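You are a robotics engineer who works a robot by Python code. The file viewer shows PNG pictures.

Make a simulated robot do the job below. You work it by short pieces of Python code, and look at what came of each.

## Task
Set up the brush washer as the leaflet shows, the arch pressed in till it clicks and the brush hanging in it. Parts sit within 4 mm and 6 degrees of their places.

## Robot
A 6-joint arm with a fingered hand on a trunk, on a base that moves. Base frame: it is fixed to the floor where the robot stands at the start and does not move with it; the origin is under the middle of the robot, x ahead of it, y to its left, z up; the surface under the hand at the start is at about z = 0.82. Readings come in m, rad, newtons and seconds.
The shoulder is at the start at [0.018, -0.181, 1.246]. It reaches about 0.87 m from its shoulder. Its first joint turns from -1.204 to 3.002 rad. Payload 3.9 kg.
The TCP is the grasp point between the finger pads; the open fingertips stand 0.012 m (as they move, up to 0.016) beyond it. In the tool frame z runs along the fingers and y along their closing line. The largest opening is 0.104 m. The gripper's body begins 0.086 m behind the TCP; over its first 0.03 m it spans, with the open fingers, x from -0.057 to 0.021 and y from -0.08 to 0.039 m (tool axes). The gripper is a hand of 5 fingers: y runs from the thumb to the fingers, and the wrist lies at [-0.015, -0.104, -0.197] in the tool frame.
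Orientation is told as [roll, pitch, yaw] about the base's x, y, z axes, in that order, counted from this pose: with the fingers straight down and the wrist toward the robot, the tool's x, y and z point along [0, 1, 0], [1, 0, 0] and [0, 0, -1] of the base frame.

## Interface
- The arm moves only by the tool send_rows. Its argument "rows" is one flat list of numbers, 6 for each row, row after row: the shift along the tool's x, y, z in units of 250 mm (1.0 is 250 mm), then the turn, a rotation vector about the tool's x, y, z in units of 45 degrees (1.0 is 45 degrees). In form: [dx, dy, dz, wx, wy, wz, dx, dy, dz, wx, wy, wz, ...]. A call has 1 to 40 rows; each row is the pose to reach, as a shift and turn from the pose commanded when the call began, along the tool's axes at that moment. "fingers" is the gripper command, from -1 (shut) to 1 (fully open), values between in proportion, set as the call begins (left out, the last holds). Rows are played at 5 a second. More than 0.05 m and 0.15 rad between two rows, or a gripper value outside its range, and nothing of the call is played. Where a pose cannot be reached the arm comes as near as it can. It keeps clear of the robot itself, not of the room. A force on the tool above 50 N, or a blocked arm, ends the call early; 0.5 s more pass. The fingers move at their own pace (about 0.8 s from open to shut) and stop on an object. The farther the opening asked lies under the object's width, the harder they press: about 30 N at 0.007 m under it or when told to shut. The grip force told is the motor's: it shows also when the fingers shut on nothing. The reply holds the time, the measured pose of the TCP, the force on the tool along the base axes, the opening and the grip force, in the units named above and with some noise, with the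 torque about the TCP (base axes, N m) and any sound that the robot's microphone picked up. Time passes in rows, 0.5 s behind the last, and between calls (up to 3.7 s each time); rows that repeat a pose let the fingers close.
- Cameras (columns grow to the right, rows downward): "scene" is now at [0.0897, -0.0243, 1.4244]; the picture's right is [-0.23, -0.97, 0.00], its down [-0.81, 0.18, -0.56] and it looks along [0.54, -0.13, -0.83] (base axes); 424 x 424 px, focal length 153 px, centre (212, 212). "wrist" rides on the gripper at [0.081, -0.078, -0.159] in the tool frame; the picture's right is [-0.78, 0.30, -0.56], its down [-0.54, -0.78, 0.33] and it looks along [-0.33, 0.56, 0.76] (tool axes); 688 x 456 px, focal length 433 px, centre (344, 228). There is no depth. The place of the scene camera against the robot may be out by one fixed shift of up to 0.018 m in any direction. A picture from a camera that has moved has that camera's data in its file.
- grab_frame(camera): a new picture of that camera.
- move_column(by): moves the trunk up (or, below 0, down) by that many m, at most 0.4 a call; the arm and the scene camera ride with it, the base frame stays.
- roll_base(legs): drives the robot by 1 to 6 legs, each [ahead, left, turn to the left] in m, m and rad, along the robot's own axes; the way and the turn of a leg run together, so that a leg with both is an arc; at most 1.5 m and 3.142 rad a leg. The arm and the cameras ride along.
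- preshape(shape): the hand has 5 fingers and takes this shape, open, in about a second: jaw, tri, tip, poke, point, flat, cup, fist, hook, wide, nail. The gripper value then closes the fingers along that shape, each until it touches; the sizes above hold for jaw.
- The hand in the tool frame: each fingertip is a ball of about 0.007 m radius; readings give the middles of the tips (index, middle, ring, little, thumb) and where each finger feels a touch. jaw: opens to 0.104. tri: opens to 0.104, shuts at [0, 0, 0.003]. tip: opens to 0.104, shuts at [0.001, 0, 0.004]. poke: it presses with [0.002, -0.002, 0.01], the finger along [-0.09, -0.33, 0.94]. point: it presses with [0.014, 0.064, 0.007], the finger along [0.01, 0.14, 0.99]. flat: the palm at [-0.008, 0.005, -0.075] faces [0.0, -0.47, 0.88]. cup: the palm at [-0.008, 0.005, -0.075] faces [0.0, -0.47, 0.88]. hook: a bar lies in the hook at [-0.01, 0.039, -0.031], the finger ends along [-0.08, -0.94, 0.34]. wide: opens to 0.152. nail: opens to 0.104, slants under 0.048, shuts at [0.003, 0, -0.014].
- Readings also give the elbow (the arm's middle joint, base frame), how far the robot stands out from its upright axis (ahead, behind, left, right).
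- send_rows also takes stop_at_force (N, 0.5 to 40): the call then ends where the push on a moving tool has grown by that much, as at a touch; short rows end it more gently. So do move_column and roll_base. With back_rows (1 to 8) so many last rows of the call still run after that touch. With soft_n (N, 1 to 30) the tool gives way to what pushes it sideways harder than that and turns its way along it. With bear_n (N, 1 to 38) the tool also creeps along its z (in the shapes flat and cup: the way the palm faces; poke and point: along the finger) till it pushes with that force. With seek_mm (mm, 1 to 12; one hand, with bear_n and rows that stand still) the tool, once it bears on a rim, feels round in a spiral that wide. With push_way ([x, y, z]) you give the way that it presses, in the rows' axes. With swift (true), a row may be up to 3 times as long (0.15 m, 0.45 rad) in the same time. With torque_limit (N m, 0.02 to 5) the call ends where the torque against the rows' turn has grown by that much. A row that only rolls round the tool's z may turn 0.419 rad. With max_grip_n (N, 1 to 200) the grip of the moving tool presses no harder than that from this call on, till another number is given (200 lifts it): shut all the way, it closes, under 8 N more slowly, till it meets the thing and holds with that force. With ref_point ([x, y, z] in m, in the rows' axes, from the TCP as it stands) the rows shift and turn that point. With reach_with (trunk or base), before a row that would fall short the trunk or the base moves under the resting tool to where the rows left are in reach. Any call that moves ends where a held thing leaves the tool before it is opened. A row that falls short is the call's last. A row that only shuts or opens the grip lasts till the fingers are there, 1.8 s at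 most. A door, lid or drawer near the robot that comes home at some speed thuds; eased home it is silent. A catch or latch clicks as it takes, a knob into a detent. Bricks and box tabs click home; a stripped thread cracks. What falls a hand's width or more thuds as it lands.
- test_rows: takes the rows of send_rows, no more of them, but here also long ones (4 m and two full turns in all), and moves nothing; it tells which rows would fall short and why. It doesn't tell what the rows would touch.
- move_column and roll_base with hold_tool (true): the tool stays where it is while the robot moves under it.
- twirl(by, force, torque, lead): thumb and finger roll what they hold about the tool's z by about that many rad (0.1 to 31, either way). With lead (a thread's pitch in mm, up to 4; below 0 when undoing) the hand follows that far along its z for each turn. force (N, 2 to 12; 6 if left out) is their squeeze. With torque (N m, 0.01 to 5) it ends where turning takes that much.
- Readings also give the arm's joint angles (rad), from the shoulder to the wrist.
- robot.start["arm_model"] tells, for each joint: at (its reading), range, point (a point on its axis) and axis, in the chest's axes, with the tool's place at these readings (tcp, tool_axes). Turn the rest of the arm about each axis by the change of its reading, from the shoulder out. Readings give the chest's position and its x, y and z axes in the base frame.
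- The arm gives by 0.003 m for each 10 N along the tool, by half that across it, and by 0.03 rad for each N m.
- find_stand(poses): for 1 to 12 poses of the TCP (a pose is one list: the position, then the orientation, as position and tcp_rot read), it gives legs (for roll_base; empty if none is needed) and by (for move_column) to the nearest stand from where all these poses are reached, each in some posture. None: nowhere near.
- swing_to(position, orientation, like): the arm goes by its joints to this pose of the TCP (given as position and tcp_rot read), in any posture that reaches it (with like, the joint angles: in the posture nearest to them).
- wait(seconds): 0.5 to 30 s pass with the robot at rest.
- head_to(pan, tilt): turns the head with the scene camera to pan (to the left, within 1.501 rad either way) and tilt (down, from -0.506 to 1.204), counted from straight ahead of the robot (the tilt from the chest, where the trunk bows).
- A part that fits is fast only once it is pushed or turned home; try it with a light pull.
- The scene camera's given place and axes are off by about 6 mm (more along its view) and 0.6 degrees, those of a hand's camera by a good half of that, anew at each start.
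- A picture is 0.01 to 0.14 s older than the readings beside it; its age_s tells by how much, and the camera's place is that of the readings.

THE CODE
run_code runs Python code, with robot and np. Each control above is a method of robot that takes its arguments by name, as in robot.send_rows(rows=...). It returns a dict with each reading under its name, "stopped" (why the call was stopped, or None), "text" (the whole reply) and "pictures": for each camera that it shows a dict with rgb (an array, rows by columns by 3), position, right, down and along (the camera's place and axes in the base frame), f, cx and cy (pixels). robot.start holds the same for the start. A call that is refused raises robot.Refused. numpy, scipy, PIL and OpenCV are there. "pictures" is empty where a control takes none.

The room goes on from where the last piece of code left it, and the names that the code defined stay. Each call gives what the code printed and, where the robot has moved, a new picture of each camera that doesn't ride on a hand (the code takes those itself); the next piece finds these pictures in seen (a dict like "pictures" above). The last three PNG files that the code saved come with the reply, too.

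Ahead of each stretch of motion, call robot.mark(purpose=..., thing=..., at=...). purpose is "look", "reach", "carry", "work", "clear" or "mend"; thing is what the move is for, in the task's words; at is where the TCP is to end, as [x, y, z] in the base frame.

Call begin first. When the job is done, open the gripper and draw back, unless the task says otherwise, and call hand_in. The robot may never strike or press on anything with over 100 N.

Request:
begin()

```text
The code runs in /workdir/runs/start0.
t: 0.0
position: [0.3828, -0.2471, 1.065]
tcp_rot: [0.002, -0.001, 0.001]
wrist_force: [0.0, -0.1, 0.2]
ft_torque: [0.0, -0.01, -0.02]
grip_width: 0.1038
grasp_force: 0.1
shape: jaw
fingertips: [[0.0056, 0.058, 0.0037], [-0.0102, 0.0584, 0.004], [-0.0282, 0.059, 0.0003], [-0.0426, 0.0574, -0.019], [-0.001, -0.0593, 0.0021]]
joint angles: [0.464, 0.991, 0.0, 2.293, -2.157, 1.768, -2.543]
elbow: [0.12, -0.4608, 1.0962]
trunk travel left (down, up): [-0.35, 0.107]
robot x, y, heading: [0.0, -0.001, -0.0]
stands out: [0.458, 0.284, 0.284, 0.543]
chest position: [-0.0198, -0.0049, 1.2451]
chest axes: [[0.9995, 0.0001, -0.0322], [0.0, 1.0, 0.0033], [0.0322, -0.0033, 0.9995]]
head pan, tilt: [-0.229, 0.944]
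at 0 s; pictures: scene
```

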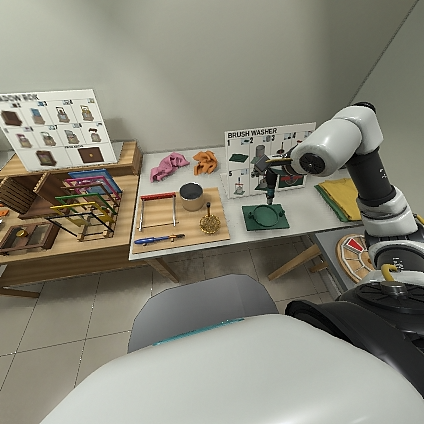

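```python
from PIL import Image
import json
print(robot.start.keys())
for k,v in robot.start.items():
    if k not in('pictures','text'): print(k,v)
p=robot.start['pictures']
for k in p: print(k,{a:b for a,b in p[k].items() if a!='rgb'})
def save(pic,name,box=None,s=1):
    im=Image.fromarray(np.asarray(pic['rgb']).astype(np.uint8))
    if box: im=im.crop(box)
    im=im.resize((int(im.width*s),int(im.height*s)),Image.BICUBIC)
    im.save(name)
r=robot.grab_frame(camera='wrist')
print(r.keys())
w0=r['pictures']['wrist']
print({a:b for a,b in w0.items() if a!='rgb'})
save(w0,'w0.png',s=2)
s0=p['scene']
save(s0,'s0.png',(120,110,340,270),6)
```

```text
dict_keys(['stopped', 'text', 't', 'position', 'tcp_rot', 'wrist_force', 'ft_torque', 'grip_width', 'grasp_force', 'shape', 'fingertips', 'joint angles', 'elbow', 'trunk travel left (down, up)', 'robot x, y, heading', 'stands out', 'chest position', 'chest axes', 'head pan, tilt', 'pictures', 'arm_model'])
stopped None
t 0.0
position [0.3828, -0.2471, 1.065]
tcp_rot [0.002, -0.001, 0.001]
wrist_force [0.0, -0.1, 0.2]
ft_torque [0.0, -0.01, -0.02]
grip_width 0.1038
grasp_force 0.1
shape jaw
fingertips [[0.0056, 0.058, 0.0037], [-0.0102, 0.0584, 0.004], [-0.0282, 0.059, 0.0003], [-0.0426, 0.0574, -0.019], [-0.001, -0.0593, 0.0021]]
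joint angles [0.464, 0.991, 0.0, 2.293, -2.157, 1.768, -2.543]
elbow [0.12, -0.4608, 1.0962]
trunk travel left (down, up) [-0.35, 0.107]
robot x, y, heading [0.0, -0.001, -0.0]
stands out [0.458, 0.284, 0.284, 0.543]
chest position [-0.0198, -0.0049, 1.2451]
chest axes [[0.9995, 0.0001, -0.0322], [0.0, 1.0, 0.0033], [0.0322, -0.0033, 0.9995]]
head pan, tilt [-0.229, 0.944]
arm_model {'at': [0.46373, 0.99117, 0.0, 2.29336, -2.1574, 1.76784, -2.54382], 'range': [[-1.15192, 2.96706], [-0.40143, 2.56563], [0.0, 0.0], [0.03491, 2.51327], [-2.86234, 2.86234], [-2.00713, 2.00713], [-3.00197, 3.00197]], 'point': [[0.0393, -0.1075, 0.0014], [0.0393, -0.1772, 0.0016], [0.0636, -0.2604, -0.0467], [0.1471, -0.4545, -0.1461], [0.2196, -0.4194, -0.0844], [0.2974, -0.2541, 0.0291], [0.3319, -0.2543, -0.0137]], 'axis': [[-0.0001, -1.0, 0.0033], [-0.8942, -0.0014, -0.4477], [0.0, 0.0, 0.0], [-0.3747, -0.5452, 0.7499], [0.5086, 0.5554, 0.6579], [-0.4383, 0.8247, -0.3574], [0.6272, -0.0042, -0.7788]], 'slides': [False, False, False, False, False, False, False], 'tcp': [0.4081, -0.2401, -0.1648], 'tool_axes': [[0.0001, 1.0, -0.0054], [0.9995, 0.0001, 0.0322], [0.0322, -0.0054, -0.9995]]}
scene {'position': array([ 0.0897, -0.0243,  1.4244]), 'right': array([-0.2257, -0.9742,  0.004 ]), 'down': array([-0.808 ,  0.1849, -0.5594]), 'along': array([ 0.5442, -0.1295, -0.8289]), 'f': 152.6, 'cx': 212.0, 'cy': 212.0, 'age_s': 0.131}
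wrist {'position': array([ 0.3037, -0.166 ,  1.2245]), 'right': array([ 0.297 , -0.7773,  0.5547]), 'down': array([-0.7773, -0.5342, -0.3322]), 'along': array([ 0.5545, -0.3326, -0.7629]), 'f': 433.1, 'cx': 344.0, 'cy': 228.0, 'age_s': 0.097}
dict_keys(['stopped', 'text', 'taken', 'pictures'])
{'position': array([ 0.3037, -0.166 ,  1.2245]), 'right': array([ 0.297 , -0.7773,  0.5547]), 'down': array([-0.7773, -0.5342, -0.3322]), 'along': array([ 0.5545, -0.3326, -0.7629]), 'f': 433.1, 'cx': 344.0, 'cy': 228.0, 'age_s': 0.097}
at 0 s; pictures: w0.png, s0.png
```

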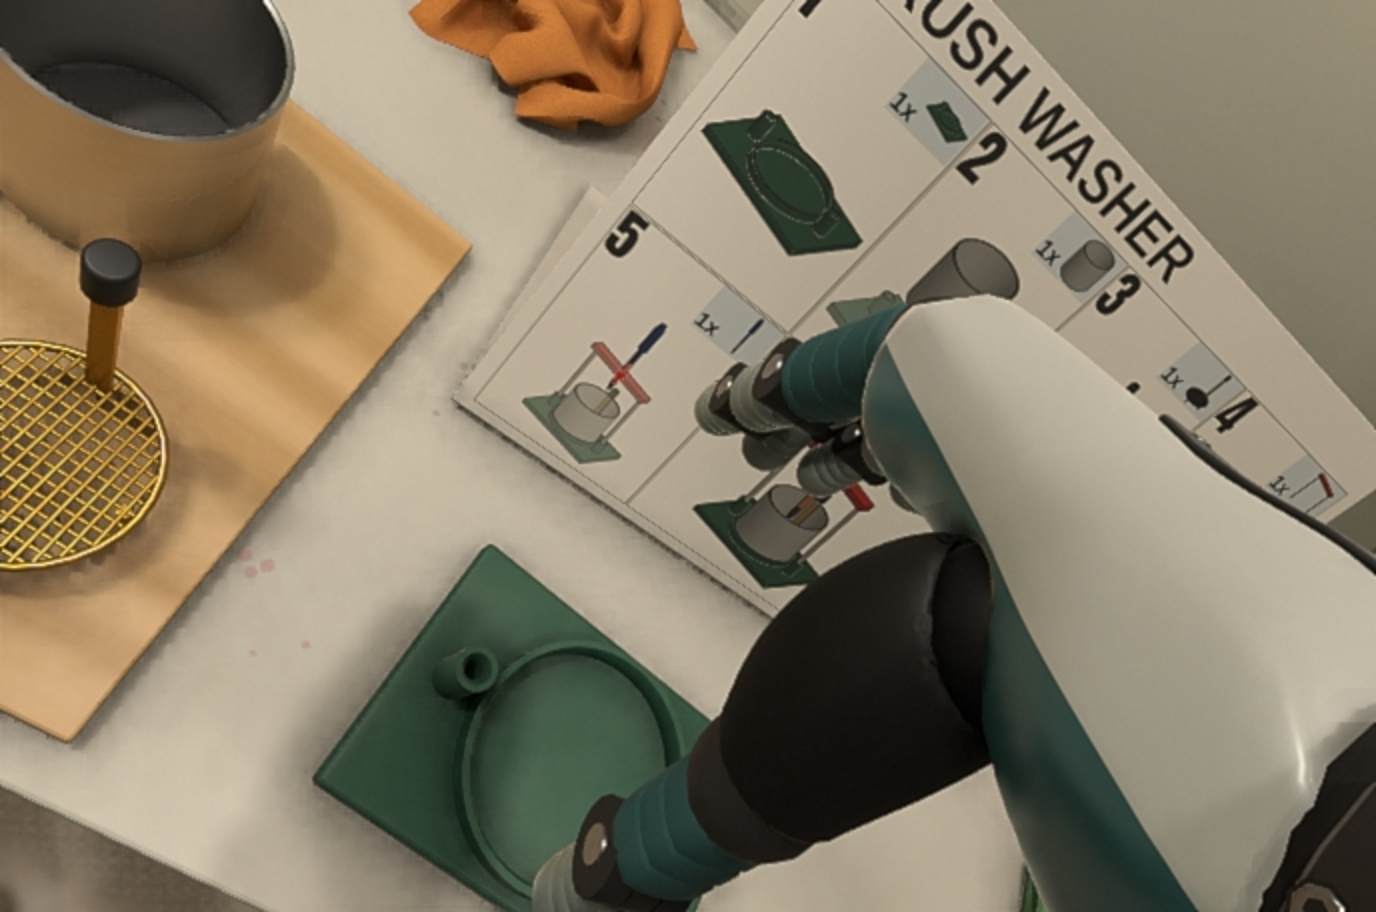

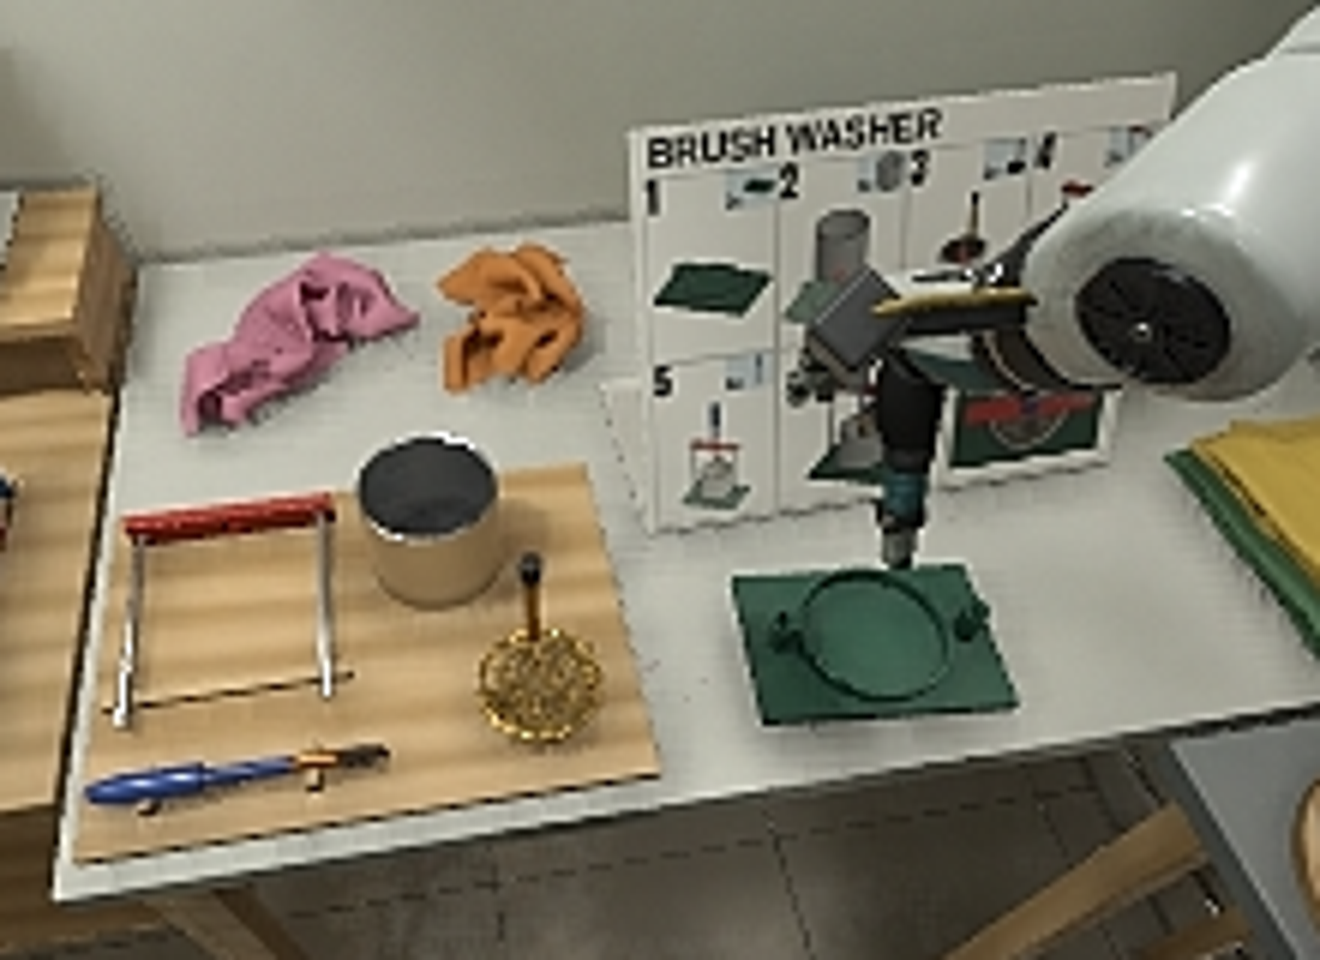

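```python
from scipy.spatial.transform import Rotation as Rot
import cv2
def ray(pic,u,v):
    d=np.array(pic['along'])+np.array(pic['right'])*(u-pic['cx'])/pic['f']+np.array(pic['down'])*(v-pic['cy'])/pic['f']
    return np.array(pic['position']),d/np.linalg.norm(d)
def onz(pic,u,v,z):
    o,d=ray(pic,u,v); return o+d*(z-o[2])/d[2]
def proj(pic,P):
    q=np.asarray(P)-np.array(pic['position'])
    z=q@np.array(pic['along'])
    return np.stack([pic['cx']+pic['f']*(q@np.array(pic['right']))/z, pic['cy']+pic['f']*(q@np.array(pic['down']))/z],-1)
def tri(obs):
    A=np.zeros((3,3));b=np.zeros(3)
    for pic,u,v in obs:
        o,d=ray(pic,u,v); M=np.eye(3)-np.outer(d,d); A+=M;b+=M@o
    P=np.linalg.solve(A,b)
    return P,[np.round(proj(pic,P)-[u,v],1) for pic,u,v in obs]
def stack(cam,n=6):
    ps=[robot.grab_frame(camera=cam)['pictures'][cam] for i in range(n)]
    p=dict(ps[-1]); p['rgb']=np.mean([np.asarray(q['rgb'],float) for q in ps],0); return p
def ortho(pic,z,xr,yr,res=0.0005,name=None):
    xs=np.arange(xr[1],xr[0],-res); ys=np.arange(yr[1],yr[0],-res)
    X,Y=np.meshgrid(xs,ys,indexing='ij')
    uv=proj(pic,np.stack([X,Y,np.full_like(X,z)],-1)).astype(np.float32)
    im=cv2.remap(np.asarray(pic['rgb']).astype(np.float32),uv[...,0]-0.5,uv[...,1]-0.5,cv2.INTER_CUBIC)
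    im=np.clip(im,0,255).astype(np.uint8).copy()
    if name: Image.fromarray(im).save(name)
    return im
s0=stack('scene'); w0=stack('wrist')
save(s0,'s0a.png',(120,160,240,260),10)
save(s0,'s0b.png',(215,115,335,240),9)
im=Image.fromarray(w0['rgb'].astype(np.uint8)).resize((688*3,456*3),Image.BICUBIC).rotate(42,Image.BICUBIC,center=(1300,600)).crop((700,100,1900,1100)); im.save('w0r.png')
for n,(a,b) in dict(baseFL=((733/6+120,577/6+110),(490/2,546/2)),baseNL=((762/6+120,722/6+110),(315/2,778/2)),matFR=((585/6+120,463/6+110),(471/2,245/2)),matNR=((659/6+120,773/6+110),(72/2,739/2)),knob=((530/6+120,562/6+110),(110/2,260/2))).items():
    print(n,tri([(s0,*a),(w0,*b)]))
```

```text
baseFL (array([ 0.45905108, -0.24991412,  0.86597762]), [array([-0.6, -0.3]), array([1.2, 3.2])])
baseNL (array([ 0.34851377, -0.23595887,  0.84249573]), [array([-0.9, -0.2]), array([2.6, 4.1])])
matFR (array([ 0.58863025, -0.16948505,  0.87402549]), [array([-0.1, -0.1]), array([-0.2,  0.7])])
matNR (array([ 0.32878629, -0.15472701,  0.83993451]), [array([-0.7, -0.3]), array([1.8, 4.4])])
knob (array([ 0.43378042, -0.09095171,  0.96352203]), [array([-0.2, -0.3]), array([-0.2,  2.1])])
at 0 s; pictures: s0a.png, s0b.png, w0r.png
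```

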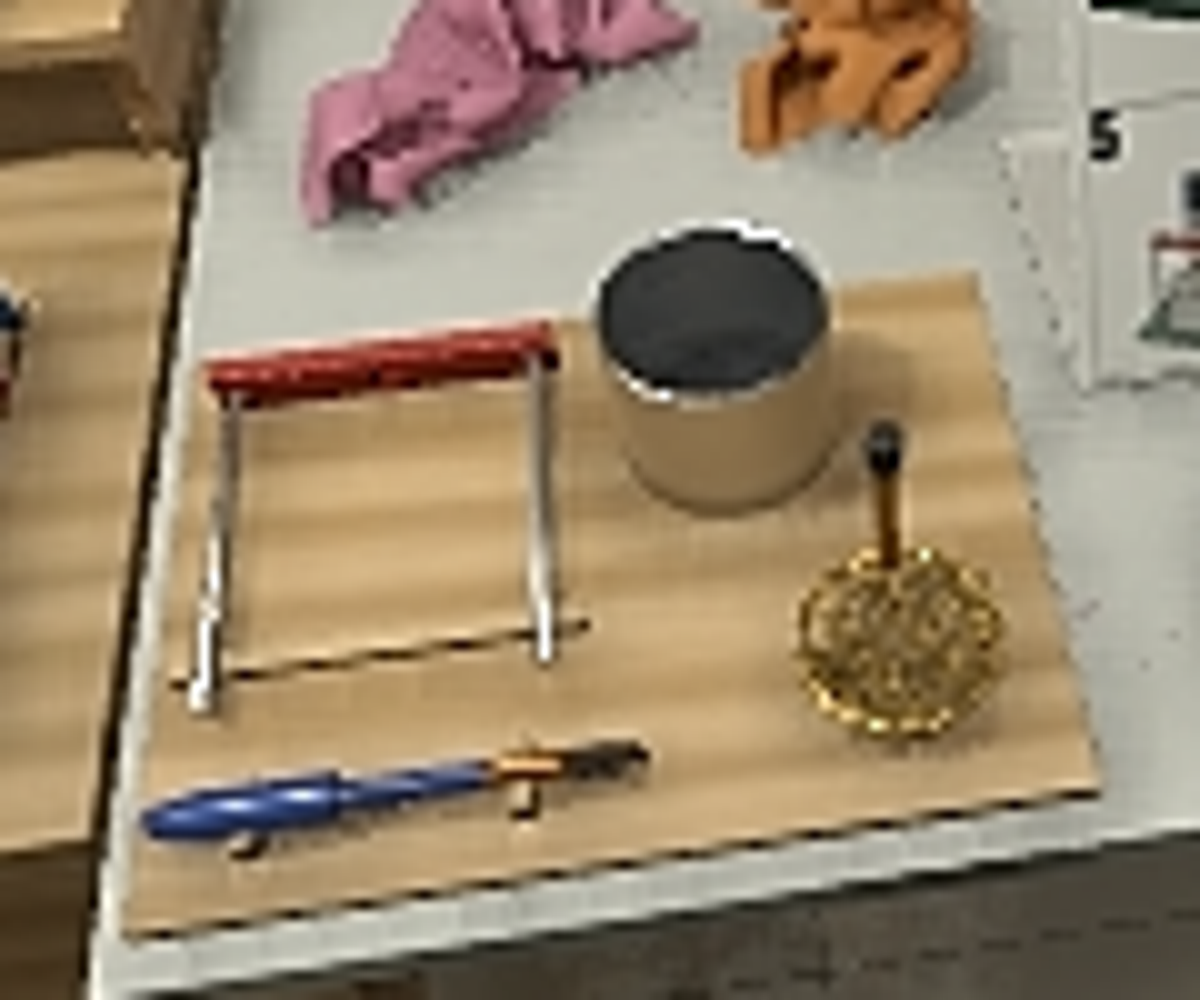

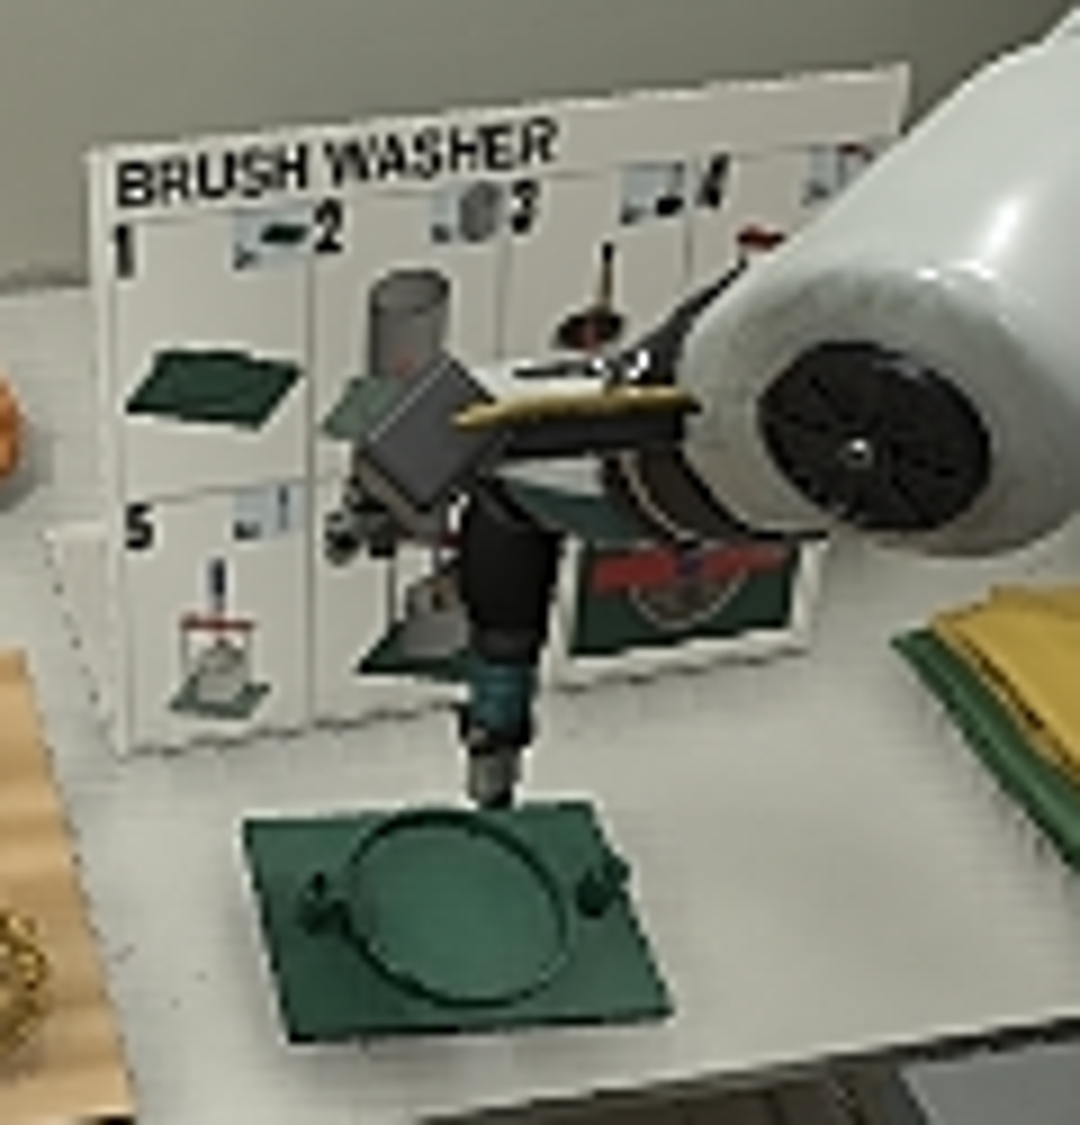

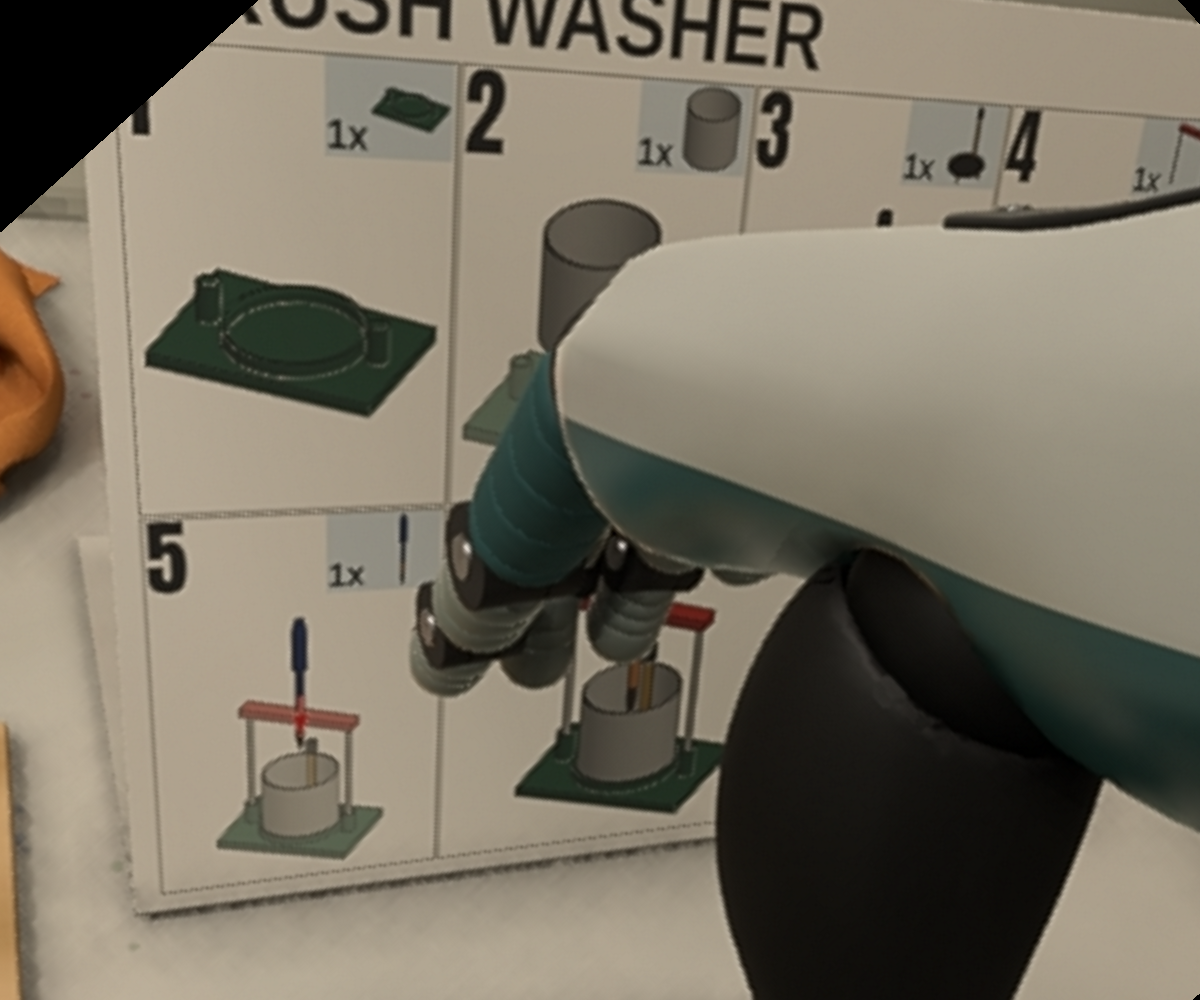

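```python
from PIL import ImageDraw
def orthog(pic,z,xr,yr,res,name,step=0.05):
    im=Image.fromarray(ortho(pic,z,xr,yr,res)); d=ImageDraw.Draw(im)
    for x in np.arange(np.ceil(xr[0]/step)*step,xr[1],step):
        r=(xr[1]-x)/res; d.line([(0,r),(im.width,r)],fill=(0,255,255),width=1); d.text((2,r),'%.3f'%x,fill=(255,0,0))
    for y in np.arange(np.ceil(yr[0]/step)*step,yr[1],step):
        c=(yr[1]-y)/res; d.line([(c,0),(c,im.height)],fill=(0,255,255),width=1); d.text((c+2,2),'%.3f'%y,fill=(255,0,0))
    im.save(name)
orthog(s0,0.825,(0.25,0.8),(-0.55,0.3),0.0006,'o_s.png')
orthog(w0,0.825,(0.25,0.8),(-0.55,0.3),0.0006,'o_w.png')
```

```text
at 0 s; pictures: o_s.png, o_w.png
```

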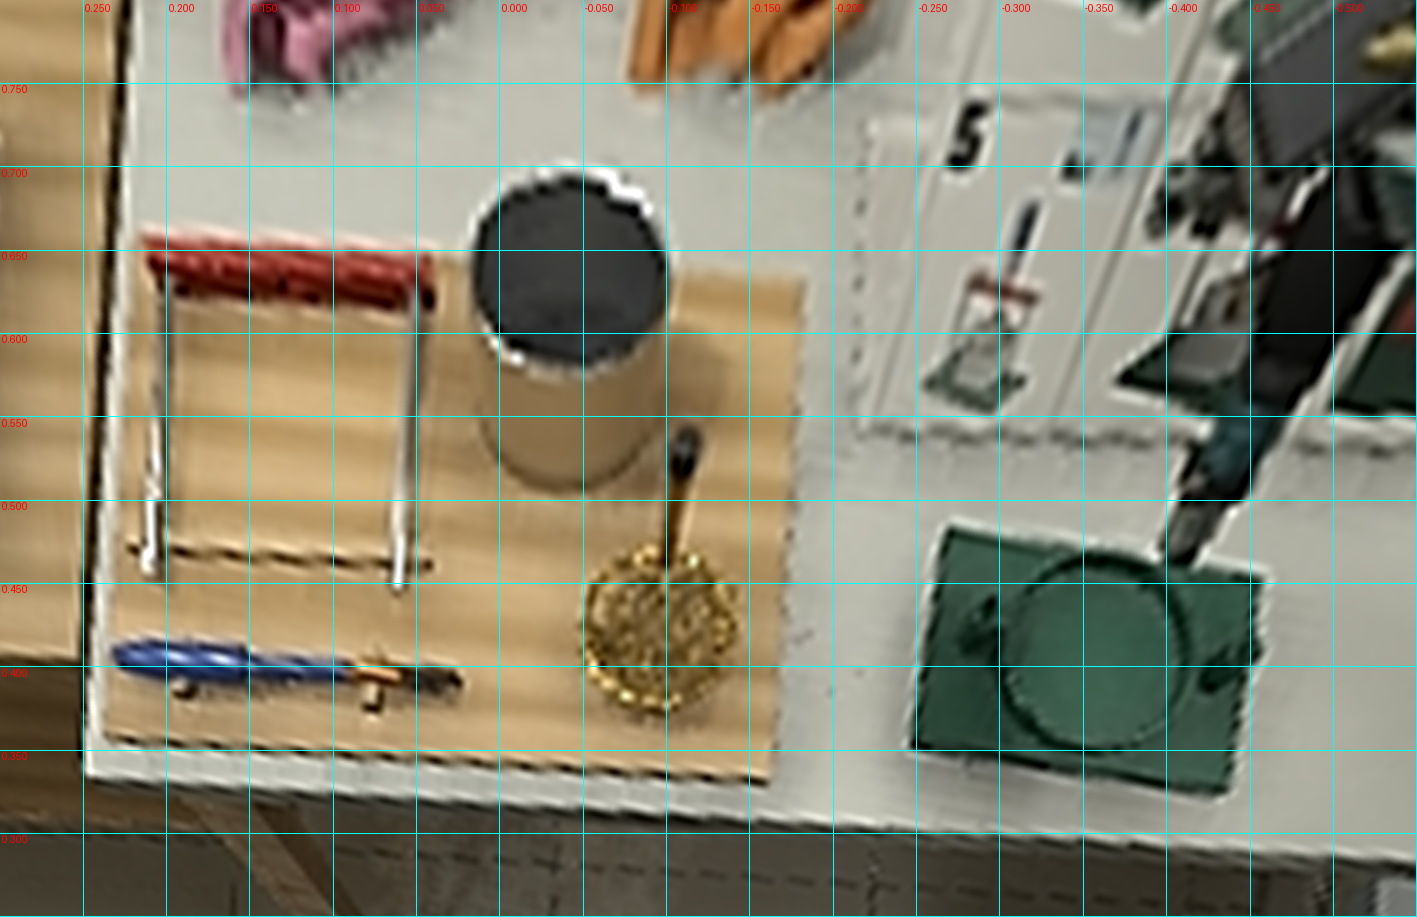

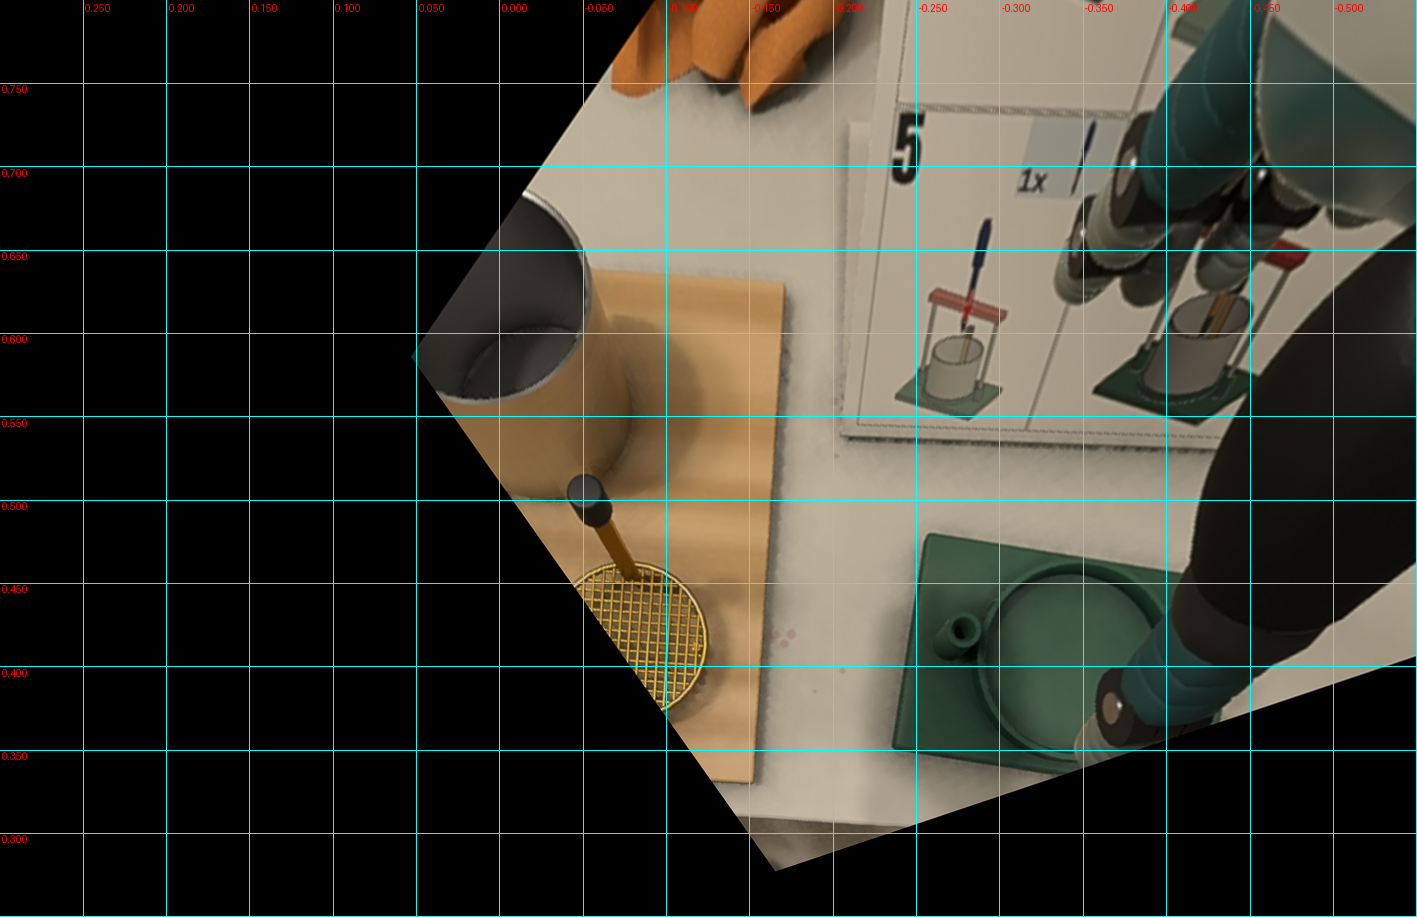

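```python
from scipy.optimize import least_squares
R0=np.array([[0,1,0],[1,0,0],[0,0,-1.]]).T
def RR(r,p,y,deg=True): return Rot.from_euler('xyz',[r,p,y],degrees=deg).as_matrix()@R0
def rpy(R,deg=False): return Rot.from_matrix(R@R0.T).as_euler('xyz',degrees=deg)
def Rx(a): return Rot.from_euler('x',a,degrees=True).as_matrix()
def Ry(a): return Rot.from_euler('y',a,degrees=True).as_matrix()
def Rz(a): return Rot.from_euler('z',a,degrees=True).as_matrix()
AM=robot.start['arm_model']
q0=np.array(AM['at']); PT=np.array(AM['point']); AX=np.array(AM['axis']); RG=np.array(AM['range'])
Cp=np.array(robot.start['chest position']); CR=np.array(robot.start['chest axes']).T
TA=np.array(AM['tool_axes']).T
def fk(q,Cp=Cp,CR=CR,pts=False):
    R=np.eye(3);t=np.zeros(3);P=[]
    for i in range(7):
        P.append(Cp+CR@(R@PT[i]+t))
        if i==2: continue
        a=AX[i]/np.linalg.norm(AX[i]); Ri=Rot.from_rotvec(a*(q[i]-q0[i])).as_matrix()
        t=R@(PT[i]-Ri@PT[i])+t; R=R@Ri
    p=Cp+CR@(R@np.array(AM['tcp'])+t); Rt=CR@R@TA
    return (p,Rt,np.array(P)) if pts else (p,Rt)
idx=[0,1,3,4,5,6]
def ik(p,R,qi,Cp=Cp,CR=CR):
    def f(x):
        q=np.zeros(7);q[idx]=x; a,b=fk(q,Cp,CR)
        return np.r_[a-p,0.2*Rot.from_matrix(b@R.T).as_rotvec()]
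    x0=np.clip(np.array(qi)[idx],RG[idx,0]+1e-3,RG[idx,1]-1e-3)
    s=least_squares(f,x0,bounds=(RG[idx,0],RG[idx,1]),max_nfev=60)
    q=np.zeros(7);q[idx]=s.x; return q,np.linalg.norm(s.fun)
def allik(p,R,n=25,Cp=Cp):
    out=[];rng=np.random.default_rng(0)
    for k in range(n):
        qi=q0 if k==0 else rng.uniform(RG[:,0],RG[:,1]+1e-9)
        q,e=ik(np.array(p),R,qi,Cp)
        if e<1e-3 and not any(np.abs(q-o).max()<0.05 for o in out): out.append(q)
    return out
np.set_printoptions(precision=4,suppress=True,linewidth=160)
print(fk(q0,pts=True))
tests={'cup':([0.552,-0.03,0.89],RR(0,0,0)),'cup y30':([0.552,-0.03,0.89],RR(0,0,30)),'cupplace':([0.40,-0.34,0.90],RR(0,0,0)),'cupplace y30':([0.40,-0.34,0.90],RR(0,0,30)),
'sieve':([0.455,-0.08,0.93],RR(0,0,0)),
'archpick':([0.62,0.135,0.84],RR(0,0,-4)),'archplace':([0.40,-0.34,1.01],RR(0,-90,-8.5)),
'archpick flip':([0.62,0.135,0.84],RR(0,0,176)),'archplace flip':([0.40,-0.34,1.01],Rz(-8.5)@Ry(-90)@RR(0,0,180)),
'brushpick':([0.40,0.2,0.845],RR(0,0,-4)),'brushplace':([0.40,-0.34,1.06],RR(90,0,0)),'brushplace-45':([0.40,-0.34,1.06],RR(90,0,-45)),'brushplace-90':([0.40,-0.34,1.06],RR(90,0,-90))}
for k,(p,R) in tests.items():
    print(k)
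    for q in allik(p,R,14): print('   ',q.round(2),'elbow',fk(q,pts=True)[2][3].round(2),'wr',fk(q,pts=True)[2][5].round(2))
```

```text
(array([ 0.3828, -0.2444,  1.0664]), array([[-0.0001,  1.    ,  0.    ],
       [ 1.    ,  0.0001, -0.0021],
       [-0.0021,  0.    , -1.0001]]), array([[ 0.0195, -0.1124,  1.2449],
       [ 0.0195, -0.1821,  1.2448],
       [ 0.0423, -0.2651,  1.1955],
       [ 0.1225, -0.4589,  1.0928],
       [ 0.197 , -0.424 ,  1.1523],
       [ 0.2784, -0.2591,  1.2638],
       [ 0.3115, -0.2591,  1.2199]]))
cup
cup y30
cupplace
    [-0.17  1.28  0.    1.98 -2.21  0.92 -2.64] elbow [ 0.03 -0.5   1.15] wr [ 0.3  -0.36  1.1 ]
    [-0.19  0.84  0.    2.26  0.53 -1.25  0.53] elbow [-0.   -0.43  1.02] wr [ 0.3  -0.35  1.1 ]
    [-0.75  1.74  0.    2.21  0.24 -0.63  1.55] elbow [ 0.08 -0.51  1.26] wr [ 0.3  -0.35  1.1 ]
cupplace y30
    [-0.16  1.23  0.    1.77 -1.68  0.85  2.69] elbow [ 0.03 -0.49  1.13] wr [ 0.32 -0.41  1.1 ]
    [-0.72  2.23  0.    1.93 -2.86 -0.02 -1.59] elbow [ 0.18 -0.44  1.37] wr [ 0.32 -0.41  1.1 ]
    [-0.26  1.19  0.    2.17  1.08 -0.89  0.04] elbow [ 0.01 -0.49  1.12] wr [ 0.32 -0.41  1.1 ]
    [-0.62  1.69  0.    2.16  0.91 -0.36  0.48] elbow [ 0.07 -0.51  1.26] wr [ 0.32 -0.41  1.1 ]
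sieve
archpick
archplace
    [-0.5   0.45  0.    2.1   0.81  0.77 -0.54] elbow [-0.11 -0.33  0.97] wr [ 0.2  -0.33  0.91]
    [-0.47  0.74  0.    1.77 -2.19 -1.03  2.83] elbow [-0.07 -0.41  1.02] wr [ 0.2  -0.33  0.91]
archpick flip
archplace flip
    [-0.69  1.25  0.    2.51 -0.12 -1.03 -1.73] elbow [-0.03 -0.5   1.15] wr [ 0.21 -0.3   1.11]
brushpick
brushplace
    [-0.38  1.2   0.    1.56 -0.08  0.99  2.64] elbow [-0.   -0.49  1.12] wr [ 0.3  -0.54  1.04]
    [-0.83  1.91  0.    1.42 -2.33 -1.27 -0.85] elbow [ 0.12 -0.49  1.29] wr [ 0.3  -0.54  1.04]
brushplace-45
brushplace-90
    [-0.38  0.23  0.    2.26 -1.11 -0.83  2.78] elbow [-0.08 -0.26  0.94] wr [ 0.2  -0.24  1.04]
at 0 s; pictures: none, as the robot has not moved
```

```python
def pose(p,R): return list(map(float,p))+list(map(float,rpy(R)))
for k,(p,R) in tests.items():
    try:
        r=robot.find_stand(poses=[pose(p,R)]); print(k,r['text'])
    except robot.Refused as e: print(k,'ref',e)
# wrist-centre reach
g=[]
for a in np.linspace(*RG[0],50):
  for b in np.linspace(*RG[1],40):
    for c in np.linspace(*RG[3],25):
        pass
def wristc(a,b,c):
    P=PT[5]
    for i,qq in ((3,c),(1,b),(0,a)):
        ax=AX[i]/np.linalg.norm(AX[i])
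        P=Rot.from_rotvec(np.outer(qq-q0[i],ax)).apply(P-PT[i])+PT[i]
    return P@CR.T+Cp
rng=np.random.default_rng(0);N=600000
W=wristc(rng.uniform(*RG[0],N),rng.uniform(*RG[1],N),rng.uniform(*RG[3],N))
import matplotlib; matplotlib.use('Agg'); import matplotlib.pyplot as plt
fig,ax=plt.subplots(1,3,figsize=(15,6))
for a,z in zip(ax,(0.92,1.05,1.2)):
    m=np.abs(W[:,2]-z)<0.01; a.plot(-W[m,1],W[m,0],'.',ms=1); a.set_title(str(z)); a.grid(); a.set_aspect(1); a.set_xlabel('-y')
plt.savefig('ws.png')
```

```text
cup legs: [[0.0, 0.15, 0.0]]
by: 0.0
cup y30 legs: [[0.0, 0.075, 0.0]]
by: 0.0
cupplace legs: []
by: 0.0
cupplace y30 legs: []
by: 0.0
sieve legs: [[0.075, 0.075, 0.0]]
by: 0.0
archpick legs: [[0.0, 0.0, 0.262]]
by: -0.1
code5:5: UserWarning: Gimbal lock detected. Setting third angle to zero since it is not possible to uniquely determine all angles.
  r=robot.find_stand(poses=[pose(p,R)]); print(k,r['text'])
archplace legs: []
by: 0.0
archpick flip legs: [[0.075, 0.075, 0.0], [0.0, 0.0, 1.047]]
by: -0.1
archplace flip legs: []
by: 0.0
brushpick legs: [[-0.15, 0.15, 0.0], [0.0, 0.0, 0.262]]
by: 0.0
brushplace legs: []
by: 0.0
brushplace-45 legs: []
by: 0.1
brushplace-90 legs: []
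by: 0.0
Traceback (most recent call last):
  File "code5", line 21, in <module>
    import matplotlib; matplotlib.use('Agg'); import matplotlib.pyplot as plt
    ^^^^^^^^^^^^^^^^^
ModuleNotFoundError: No module named 'matplotlib'
at 0 s; pictures: scene
```

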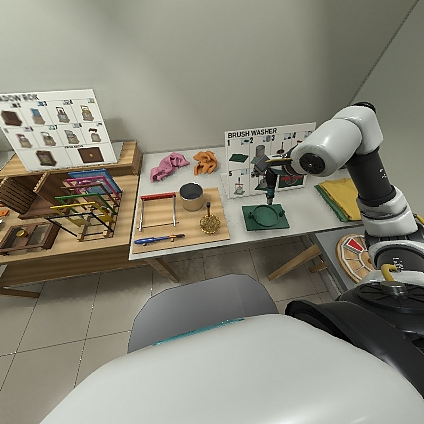

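```python
im=Image.new('RGB',(1500,500),'white'); d=ImageDraw.Draw(im)
for k,z in enumerate((0.92,1.05,1.2)):
    m=np.abs(W[:,2]-z)<0.01
    for w in W[m]:
        u=k*500+(0.3-w[1])*400; v=(0.8-w[0])*400
        if k*500<=u<(k+1)*500: d.point((u,v),fill='blue')
    for y in np.arange(-0.9,0.31,0.1): u=k*500+(0.3-y)*400; d.line([(u,0),(u,500)],fill='gray'); d.text((u+1,0),'%.1f'%y,fill='red')
    for x in np.arange(-0.4,0.8,0.1): v=(0.8-x)*400; d.line([(k*500,v),(k*500+480,v)],fill='gray'); d.text((k*500,v),'%.1f'%x,fill='red')
im.save('ws.png')
import warnings; warnings.filterwarnings('ignore')
for ks in (['cup','cupplace','sieve'],['cup','cupplace','sieve','archpick','archplace'],['archpick','archplace'],['brushpick','brushplace'],['cup','cupplace','sieve','archpick','archplace','brushpick','brushplace']):
    r=robot.find_stand(poses=[pose(*tests[k]) for k in ks]); print(ks,r['text'])
```

```text
['cup', 'cupplace', 'sieve'] legs: [[0.0, 0.15, 0.0]]
by: 0.1
['cup', 'cupplace', 'sieve', 'archpick', 'archplace'] legs: [[-0.075, 0.225, 0.0]]
by: -0.1
['archpick', 'archplace'] legs: [[0.075, 0.075, 0.0], [0.0, 0.0, 0.524]]
by: 0.1
['brushpick', 'brushplace'] legs: None
by: None
['cup', 'cupplace', 'sieve', 'archpick', 'archplace', 'brushpick', 'brushplace'] legs: None
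by: None
at 0 s; pictures: scene, ws.png
```

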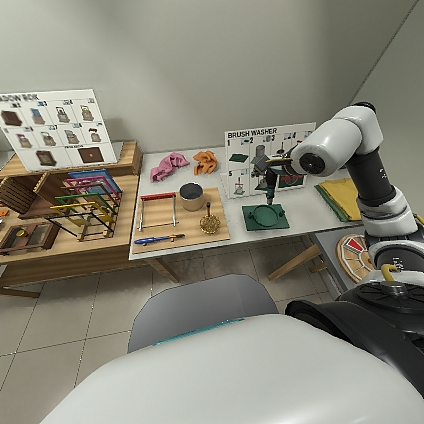

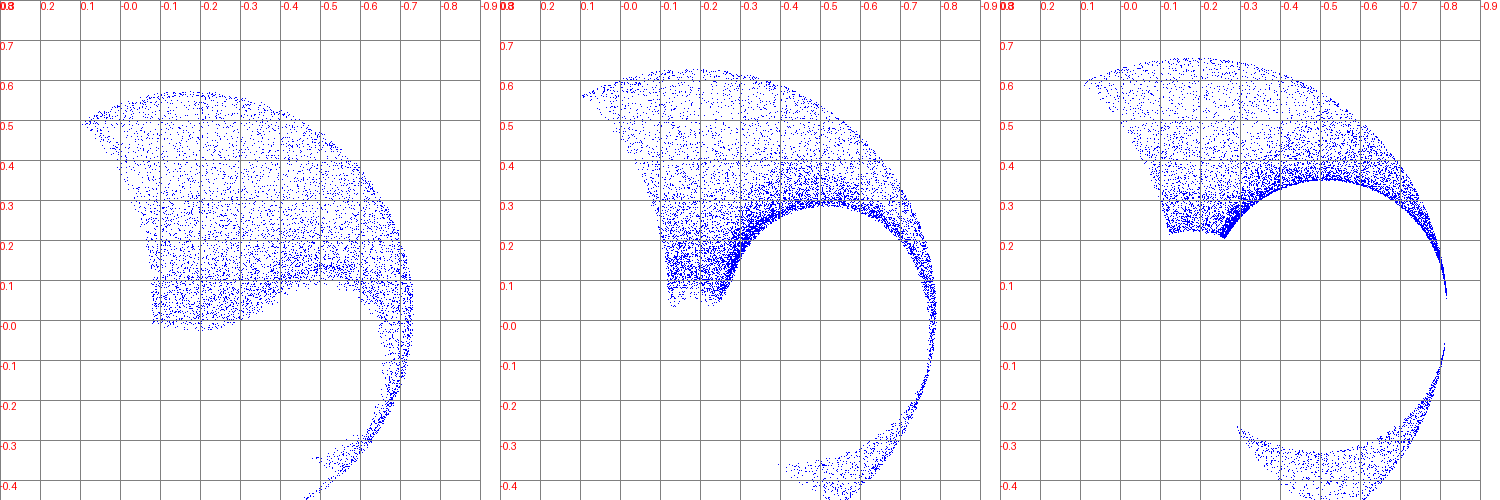

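```python
AXn=np.array([a/np.linalg.norm(a) if np.linalg.norm(a)>0 else a for a in AX])
def rod(a,t):
    K=np.array([[0,-a[2],a[1]],[a[2],0,-a[0]],[-a[1],a[0],0]]); return np.eye(3)+np.sin(t)*K+(1-np.cos(t))*K@K
TCP0=np.array(AM['tcp'])
u_,_,v_=np.linalg.svd(TA); TA=u_@v_
def fkj(q,C):
    cp,cr=C; R=cr.copy();t=cp.copy();P=[];A=[]
    for i in idx:
        P.append(R@PT[i]+t);A.append(R@AXn[i])
        Ri=rod(AXn[i],q[i]-q0[i]); t=R@(PT[i]-Ri@PT[i])+t; R=R@Ri
    p=R@TCP0+t; P=np.array(P);A=np.array(A)
    J=np.vstack([np.cross(A,p-P).T,0.2*A.T])
    return p,R@TA,J,P
def ik2(p,R,qi,C,lim=False,it=40):
    q=np.array(qi,float)
    for k in range(it):
        a,b,J,P=fkj(q,C); e=np.r_[p-a,0.2*Rot.from_matrix(R@b.T).as_rotvec()]
        if np.linalg.norm(e)<2e-4: break
        dq=J.T@np.linalg.solve(J@J.T+1e-4*np.eye(6),e); m=np.abs(dq).max()
        if m>0.4: dq*=0.4/m
        q[idx]+=dq
        if lim: q=np.clip(q,RG[:,0],RG[:,1])
    return q,np.linalg.norm(e)
def stand(x,y,h,dz=0):
    u,_,v=np.linalg.svd(CR); return (Rz(h)@Cp+[x,y,dz],Rz(h)@u@v)
def margin(q): return np.minimum(q-RG[:,0],RG[:,1]-q)[idx].min()
def sols(p,R,C,n=30):
    out=[];rng=np.random.default_rng(1)
    for k in range(n):
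        qi=q0 if k==0 else rng.uniform(RG[:,0],RG[:,1]+1e-9)
        q,e=ik2(np.array(p,float),R,qi,C)
        q[[4,6]]=(q[[4,6]]+np.pi)%(2*np.pi)-np.pi
        if e<1e-3 and margin(q)>-0.3 and not any(np.abs(q-o).max()<0.08 for o in out): out.append(q)
    return out
for st in [(0,0.15,0),(0,0.25,0),(0,0.1,15)]:
    C=stand(*st); print('STAND',st)
    for k in ['cup','cup y30','cupplace','cupplace y30','sieve','archpick','archplace','brushpick','brushplace']:
        print(' ',k)
        for q in sols(*tests[k],C,20): print('     ',q.round(2),'m %.2f'%margin(q),'elb',fkj(q,C)[3][2].round(2))
```

```text
STAND (0, 0.15, 0)
  cup
      [ 0.43  0.23  0.    1.7  -2.91  1.45 -3.11] m -0.11 elb [ 0.17 -0.11  0.96]
      [ 0.43 -0.16  0.    1.72 -0.15 -1.47 -0.02] m 0.25 elb [0.17 0.02 0.96]
  cup y30
      [ 0.49  0.33  0.    1.51 -2.5   1.41  2.64] m 0.36 elb [ 0.19 -0.14  0.98]
      [ 0.48  0.01  0.    1.71  0.32 -1.58 -0.43] m 0.41 elb [ 0.19 -0.04  0.96]
  cupplace
  cupplace y30
      [-0.33  1.4   0.    1.35 -1.03  0.78  2.03] m 0.82 elb [ 0.03 -0.36  1.18]
      [-0.54  1.55  0.    1.4  -0.74  0.63  1.88] m 0.61 elb [ 0.04 -0.36  1.22]
  sieve
      [ 0.25  0.6   0.    2.05 -2.6   1.55 -2.88] m 0.12 elb [ 0.11 -0.22  0.98]
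      [-0.87  2.5   0.    2.17  0.03 -0.58  2.47] m 0.07 elb [ 0.24 -0.23  1.39]
      [ 0.25  0.01  0.    2.16  0.01 -1.74  0.  ] m 0.27 elb [ 0.12 -0.03  0.93]
  archpick
      [ 0.6  -0.22  0.    1.27  2.86  1.2  -3.  ] m 0.00 elb [0.22 0.04 0.99]
      [ 0.62 -0.45  0.    1.08 -0.57 -1.08  0.32] m -0.05 elb [0.21 0.11 1.01]
  archplace
      [-0.52  1.06  0.    1.42 -2.   -1.26 -3.13] m -0.13 elb [-0.04 -0.32  1.09]
      [-0.58  0.97  0.    1.82  1.18  1.16 -0.37] m 0.57 elb [-0.06 -0.31  1.08]
  brushpick
  brushplace
      [ 0.27  1.01  0.    0.67 -0.58  1.67  2.88] m 0.13 elb [ 0.09 -0.31  1.08]
      [ 0.21  1.22  0.    0.91  2.76 -1.54 -0.07] m 0.10 elb [ 0.07 -0.34  1.14]
      [-1.34  1.94  0.    1.04  1.02  1.74  2.18] m -0.19 elb [ 0.14 -0.34  1.24]
STAND (0, 0.25, 0)
  cup
      [ 0.43  0.51  0.    1.58 -2.63  1.33 -3.14] m -0.13 elb [ 0.16 -0.09  0.99]
      [-1.07  2.63  0.    1.59 -0.48 -0.2   3.1 ] m -0.10 elb [ 0.29 -0.09  1.35]
      [ 0.42  0.16  0.    1.72  0.16 -1.47  0.03] m 0.54 elb [0.17 0.01 0.95]
  cup y30
      [ 0.5   0.55  0.    1.35 -2.26  1.33  2.51] m 0.49 elb [ 0.17 -0.1   1.01]
      [-1.07  2.75  0.    1.73  1.97  0.35  0.3 ] m -0.18 elb [ 0.31 -0.06  1.36]
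      [ 0.48  0.32  0.    1.66  0.62 -1.52 -0.42] m 0.49 elb [ 0.18 -0.04  0.97]
      [-1.11  2.78  0.    1.33 -2.1  -0.39 -1.82] m -0.21 elb [ 0.31 -0.05  1.35]
  cupplace
  cupplace y30
      [-0.97  1.8   0.    1.11  0.11  0.76  1.27] m 0.18 elb [ 0.1  -0.25  1.26]
      [ 0.01  1.31  0.    1.32  1.83 -1.05 -0.93] m 0.96 elb [ 0.05 -0.25  1.16]
      [ 0.15  1.18  0.    0.86 -1.31  1.21  1.79] m 0.80 elb [ 0.06 -0.24  1.12]
      [-0.99  2.05  0.    1.02 -2.91 -0.82 -1.71] m -0.05 elb [ 0.17 -0.23  1.3 ]
  sieve
      [ 0.16  0.98  0.    1.88 -2.28  1.24 -2.87] m 0.13 elb [ 0.07 -0.21  1.07]
      [-0.77  2.07  0.    2.09  0.24 -0.48  1.86] m 0.38 elb [ 0.15 -0.22  1.33]
      [ 0.14  0.57  0.    2.14  0.48 -1.53  0.3 ] m 0.37 elb [ 0.08 -0.11  0.97]
      [-0.78  2.62  0.    2.01 -2.98  0.35 -0.67] m -0.12 elb [ 0.25 -0.1   1.42]
  archpick
      [ 0.57  0.01  0.    1.33  3.1   1.23 -3.07] m -0.24 elb [0.22 0.07 0.98]
      [ 0.58 -0.27  0.    1.25 -0.34 -1.17  0.16] m 0.13 elb [0.21 0.16 0.99]
  archplace
      [-0.39  1.1   0.    1.07 -2.1  -1.29 -2.8 ] m 0.20 elb [-0.01 -0.23  1.1 ]
      [-0.47  1.02  0.    1.47  1.11  1.2  -0.05] m 0.69 elb [-0.04 -0.21  1.08]
  brushpick
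      [-0.12 -0.37  0.    2.2   2.84  1.36  2.99] m 0.02 elb [0.   0.19 0.94]
  brushplace
STAND (0, 0.1, 15)
  cup
      [ 0.29  0.52  0.    1.87 -2.82  1.48 -2.77] m 0.05 elb [ 0.21 -0.2   0.97]
      [ 0.29  0.05  0.    1.91 -0.11 -1.54  0.23] m 0.45 elb [ 0.18 -0.06  0.93]
      [-1.01  2.61  0.    1.97  0.15 -0.57  2.69] m -0.04 elb [ 0.36 -0.17  1.36]
  cup y30
      [ 0.3   0.63  0.    1.7  -2.38  1.3   2.97] m 0.04 elb [ 0.21 -0.23  0.99]
      [-1.01  2.58  0.    1.65 -1.16 -0.2  -2.76] m -0.02 elb [ 0.36 -0.17  1.36]
      [ 0.28  0.27  0.    1.94  0.41 -1.53 -0.12] m 0.48 elb [ 0.19 -0.13  0.94]
  cupplace
  cupplace y30
  sieve
      [ 0.03  1.02  0.    2.21 -2.49  1.43 -2.36] m 0.30 elb [ 0.17 -0.34  1.07]
      [ 0.04  0.27  0.    2.36  0.07 -1.74  0.38] m 0.16 elb [ 0.12 -0.15  0.93]
      [-0.79  2.04  0.    2.39  0.22 -0.92  2.1 ] m 0.13 elb [ 0.27 -0.32  1.33]
      [-0.8   2.85  0.    2.28 -2.85  0.67 -0.31] m -0.29 elb [ 0.34 -0.1   1.44]
  archpick
      [ 0.54 -0.04  0.    1.42  2.9   1.32 -2.82] m -0.04 elb [ 0.24 -0.01  0.97]
      [ 0.55 -0.3   0.    1.25 -0.54 -1.2   0.45] m 0.10 elb [0.22 0.07 0.99]
  archplace
      [-1.07  1.25  0.    1.58 -1.57 -1.78  2.95] m 0.05 elb [ 0.07 -0.39  1.17]
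      [-1.22  1.42  0.    2.01  1.59  1.97 -0.6 ] m -0.07 elb [ 0.12 -0.4   1.2 ]
  brushpick
  brushplace
at 0 s; pictures: none, as the robot has not moved
```

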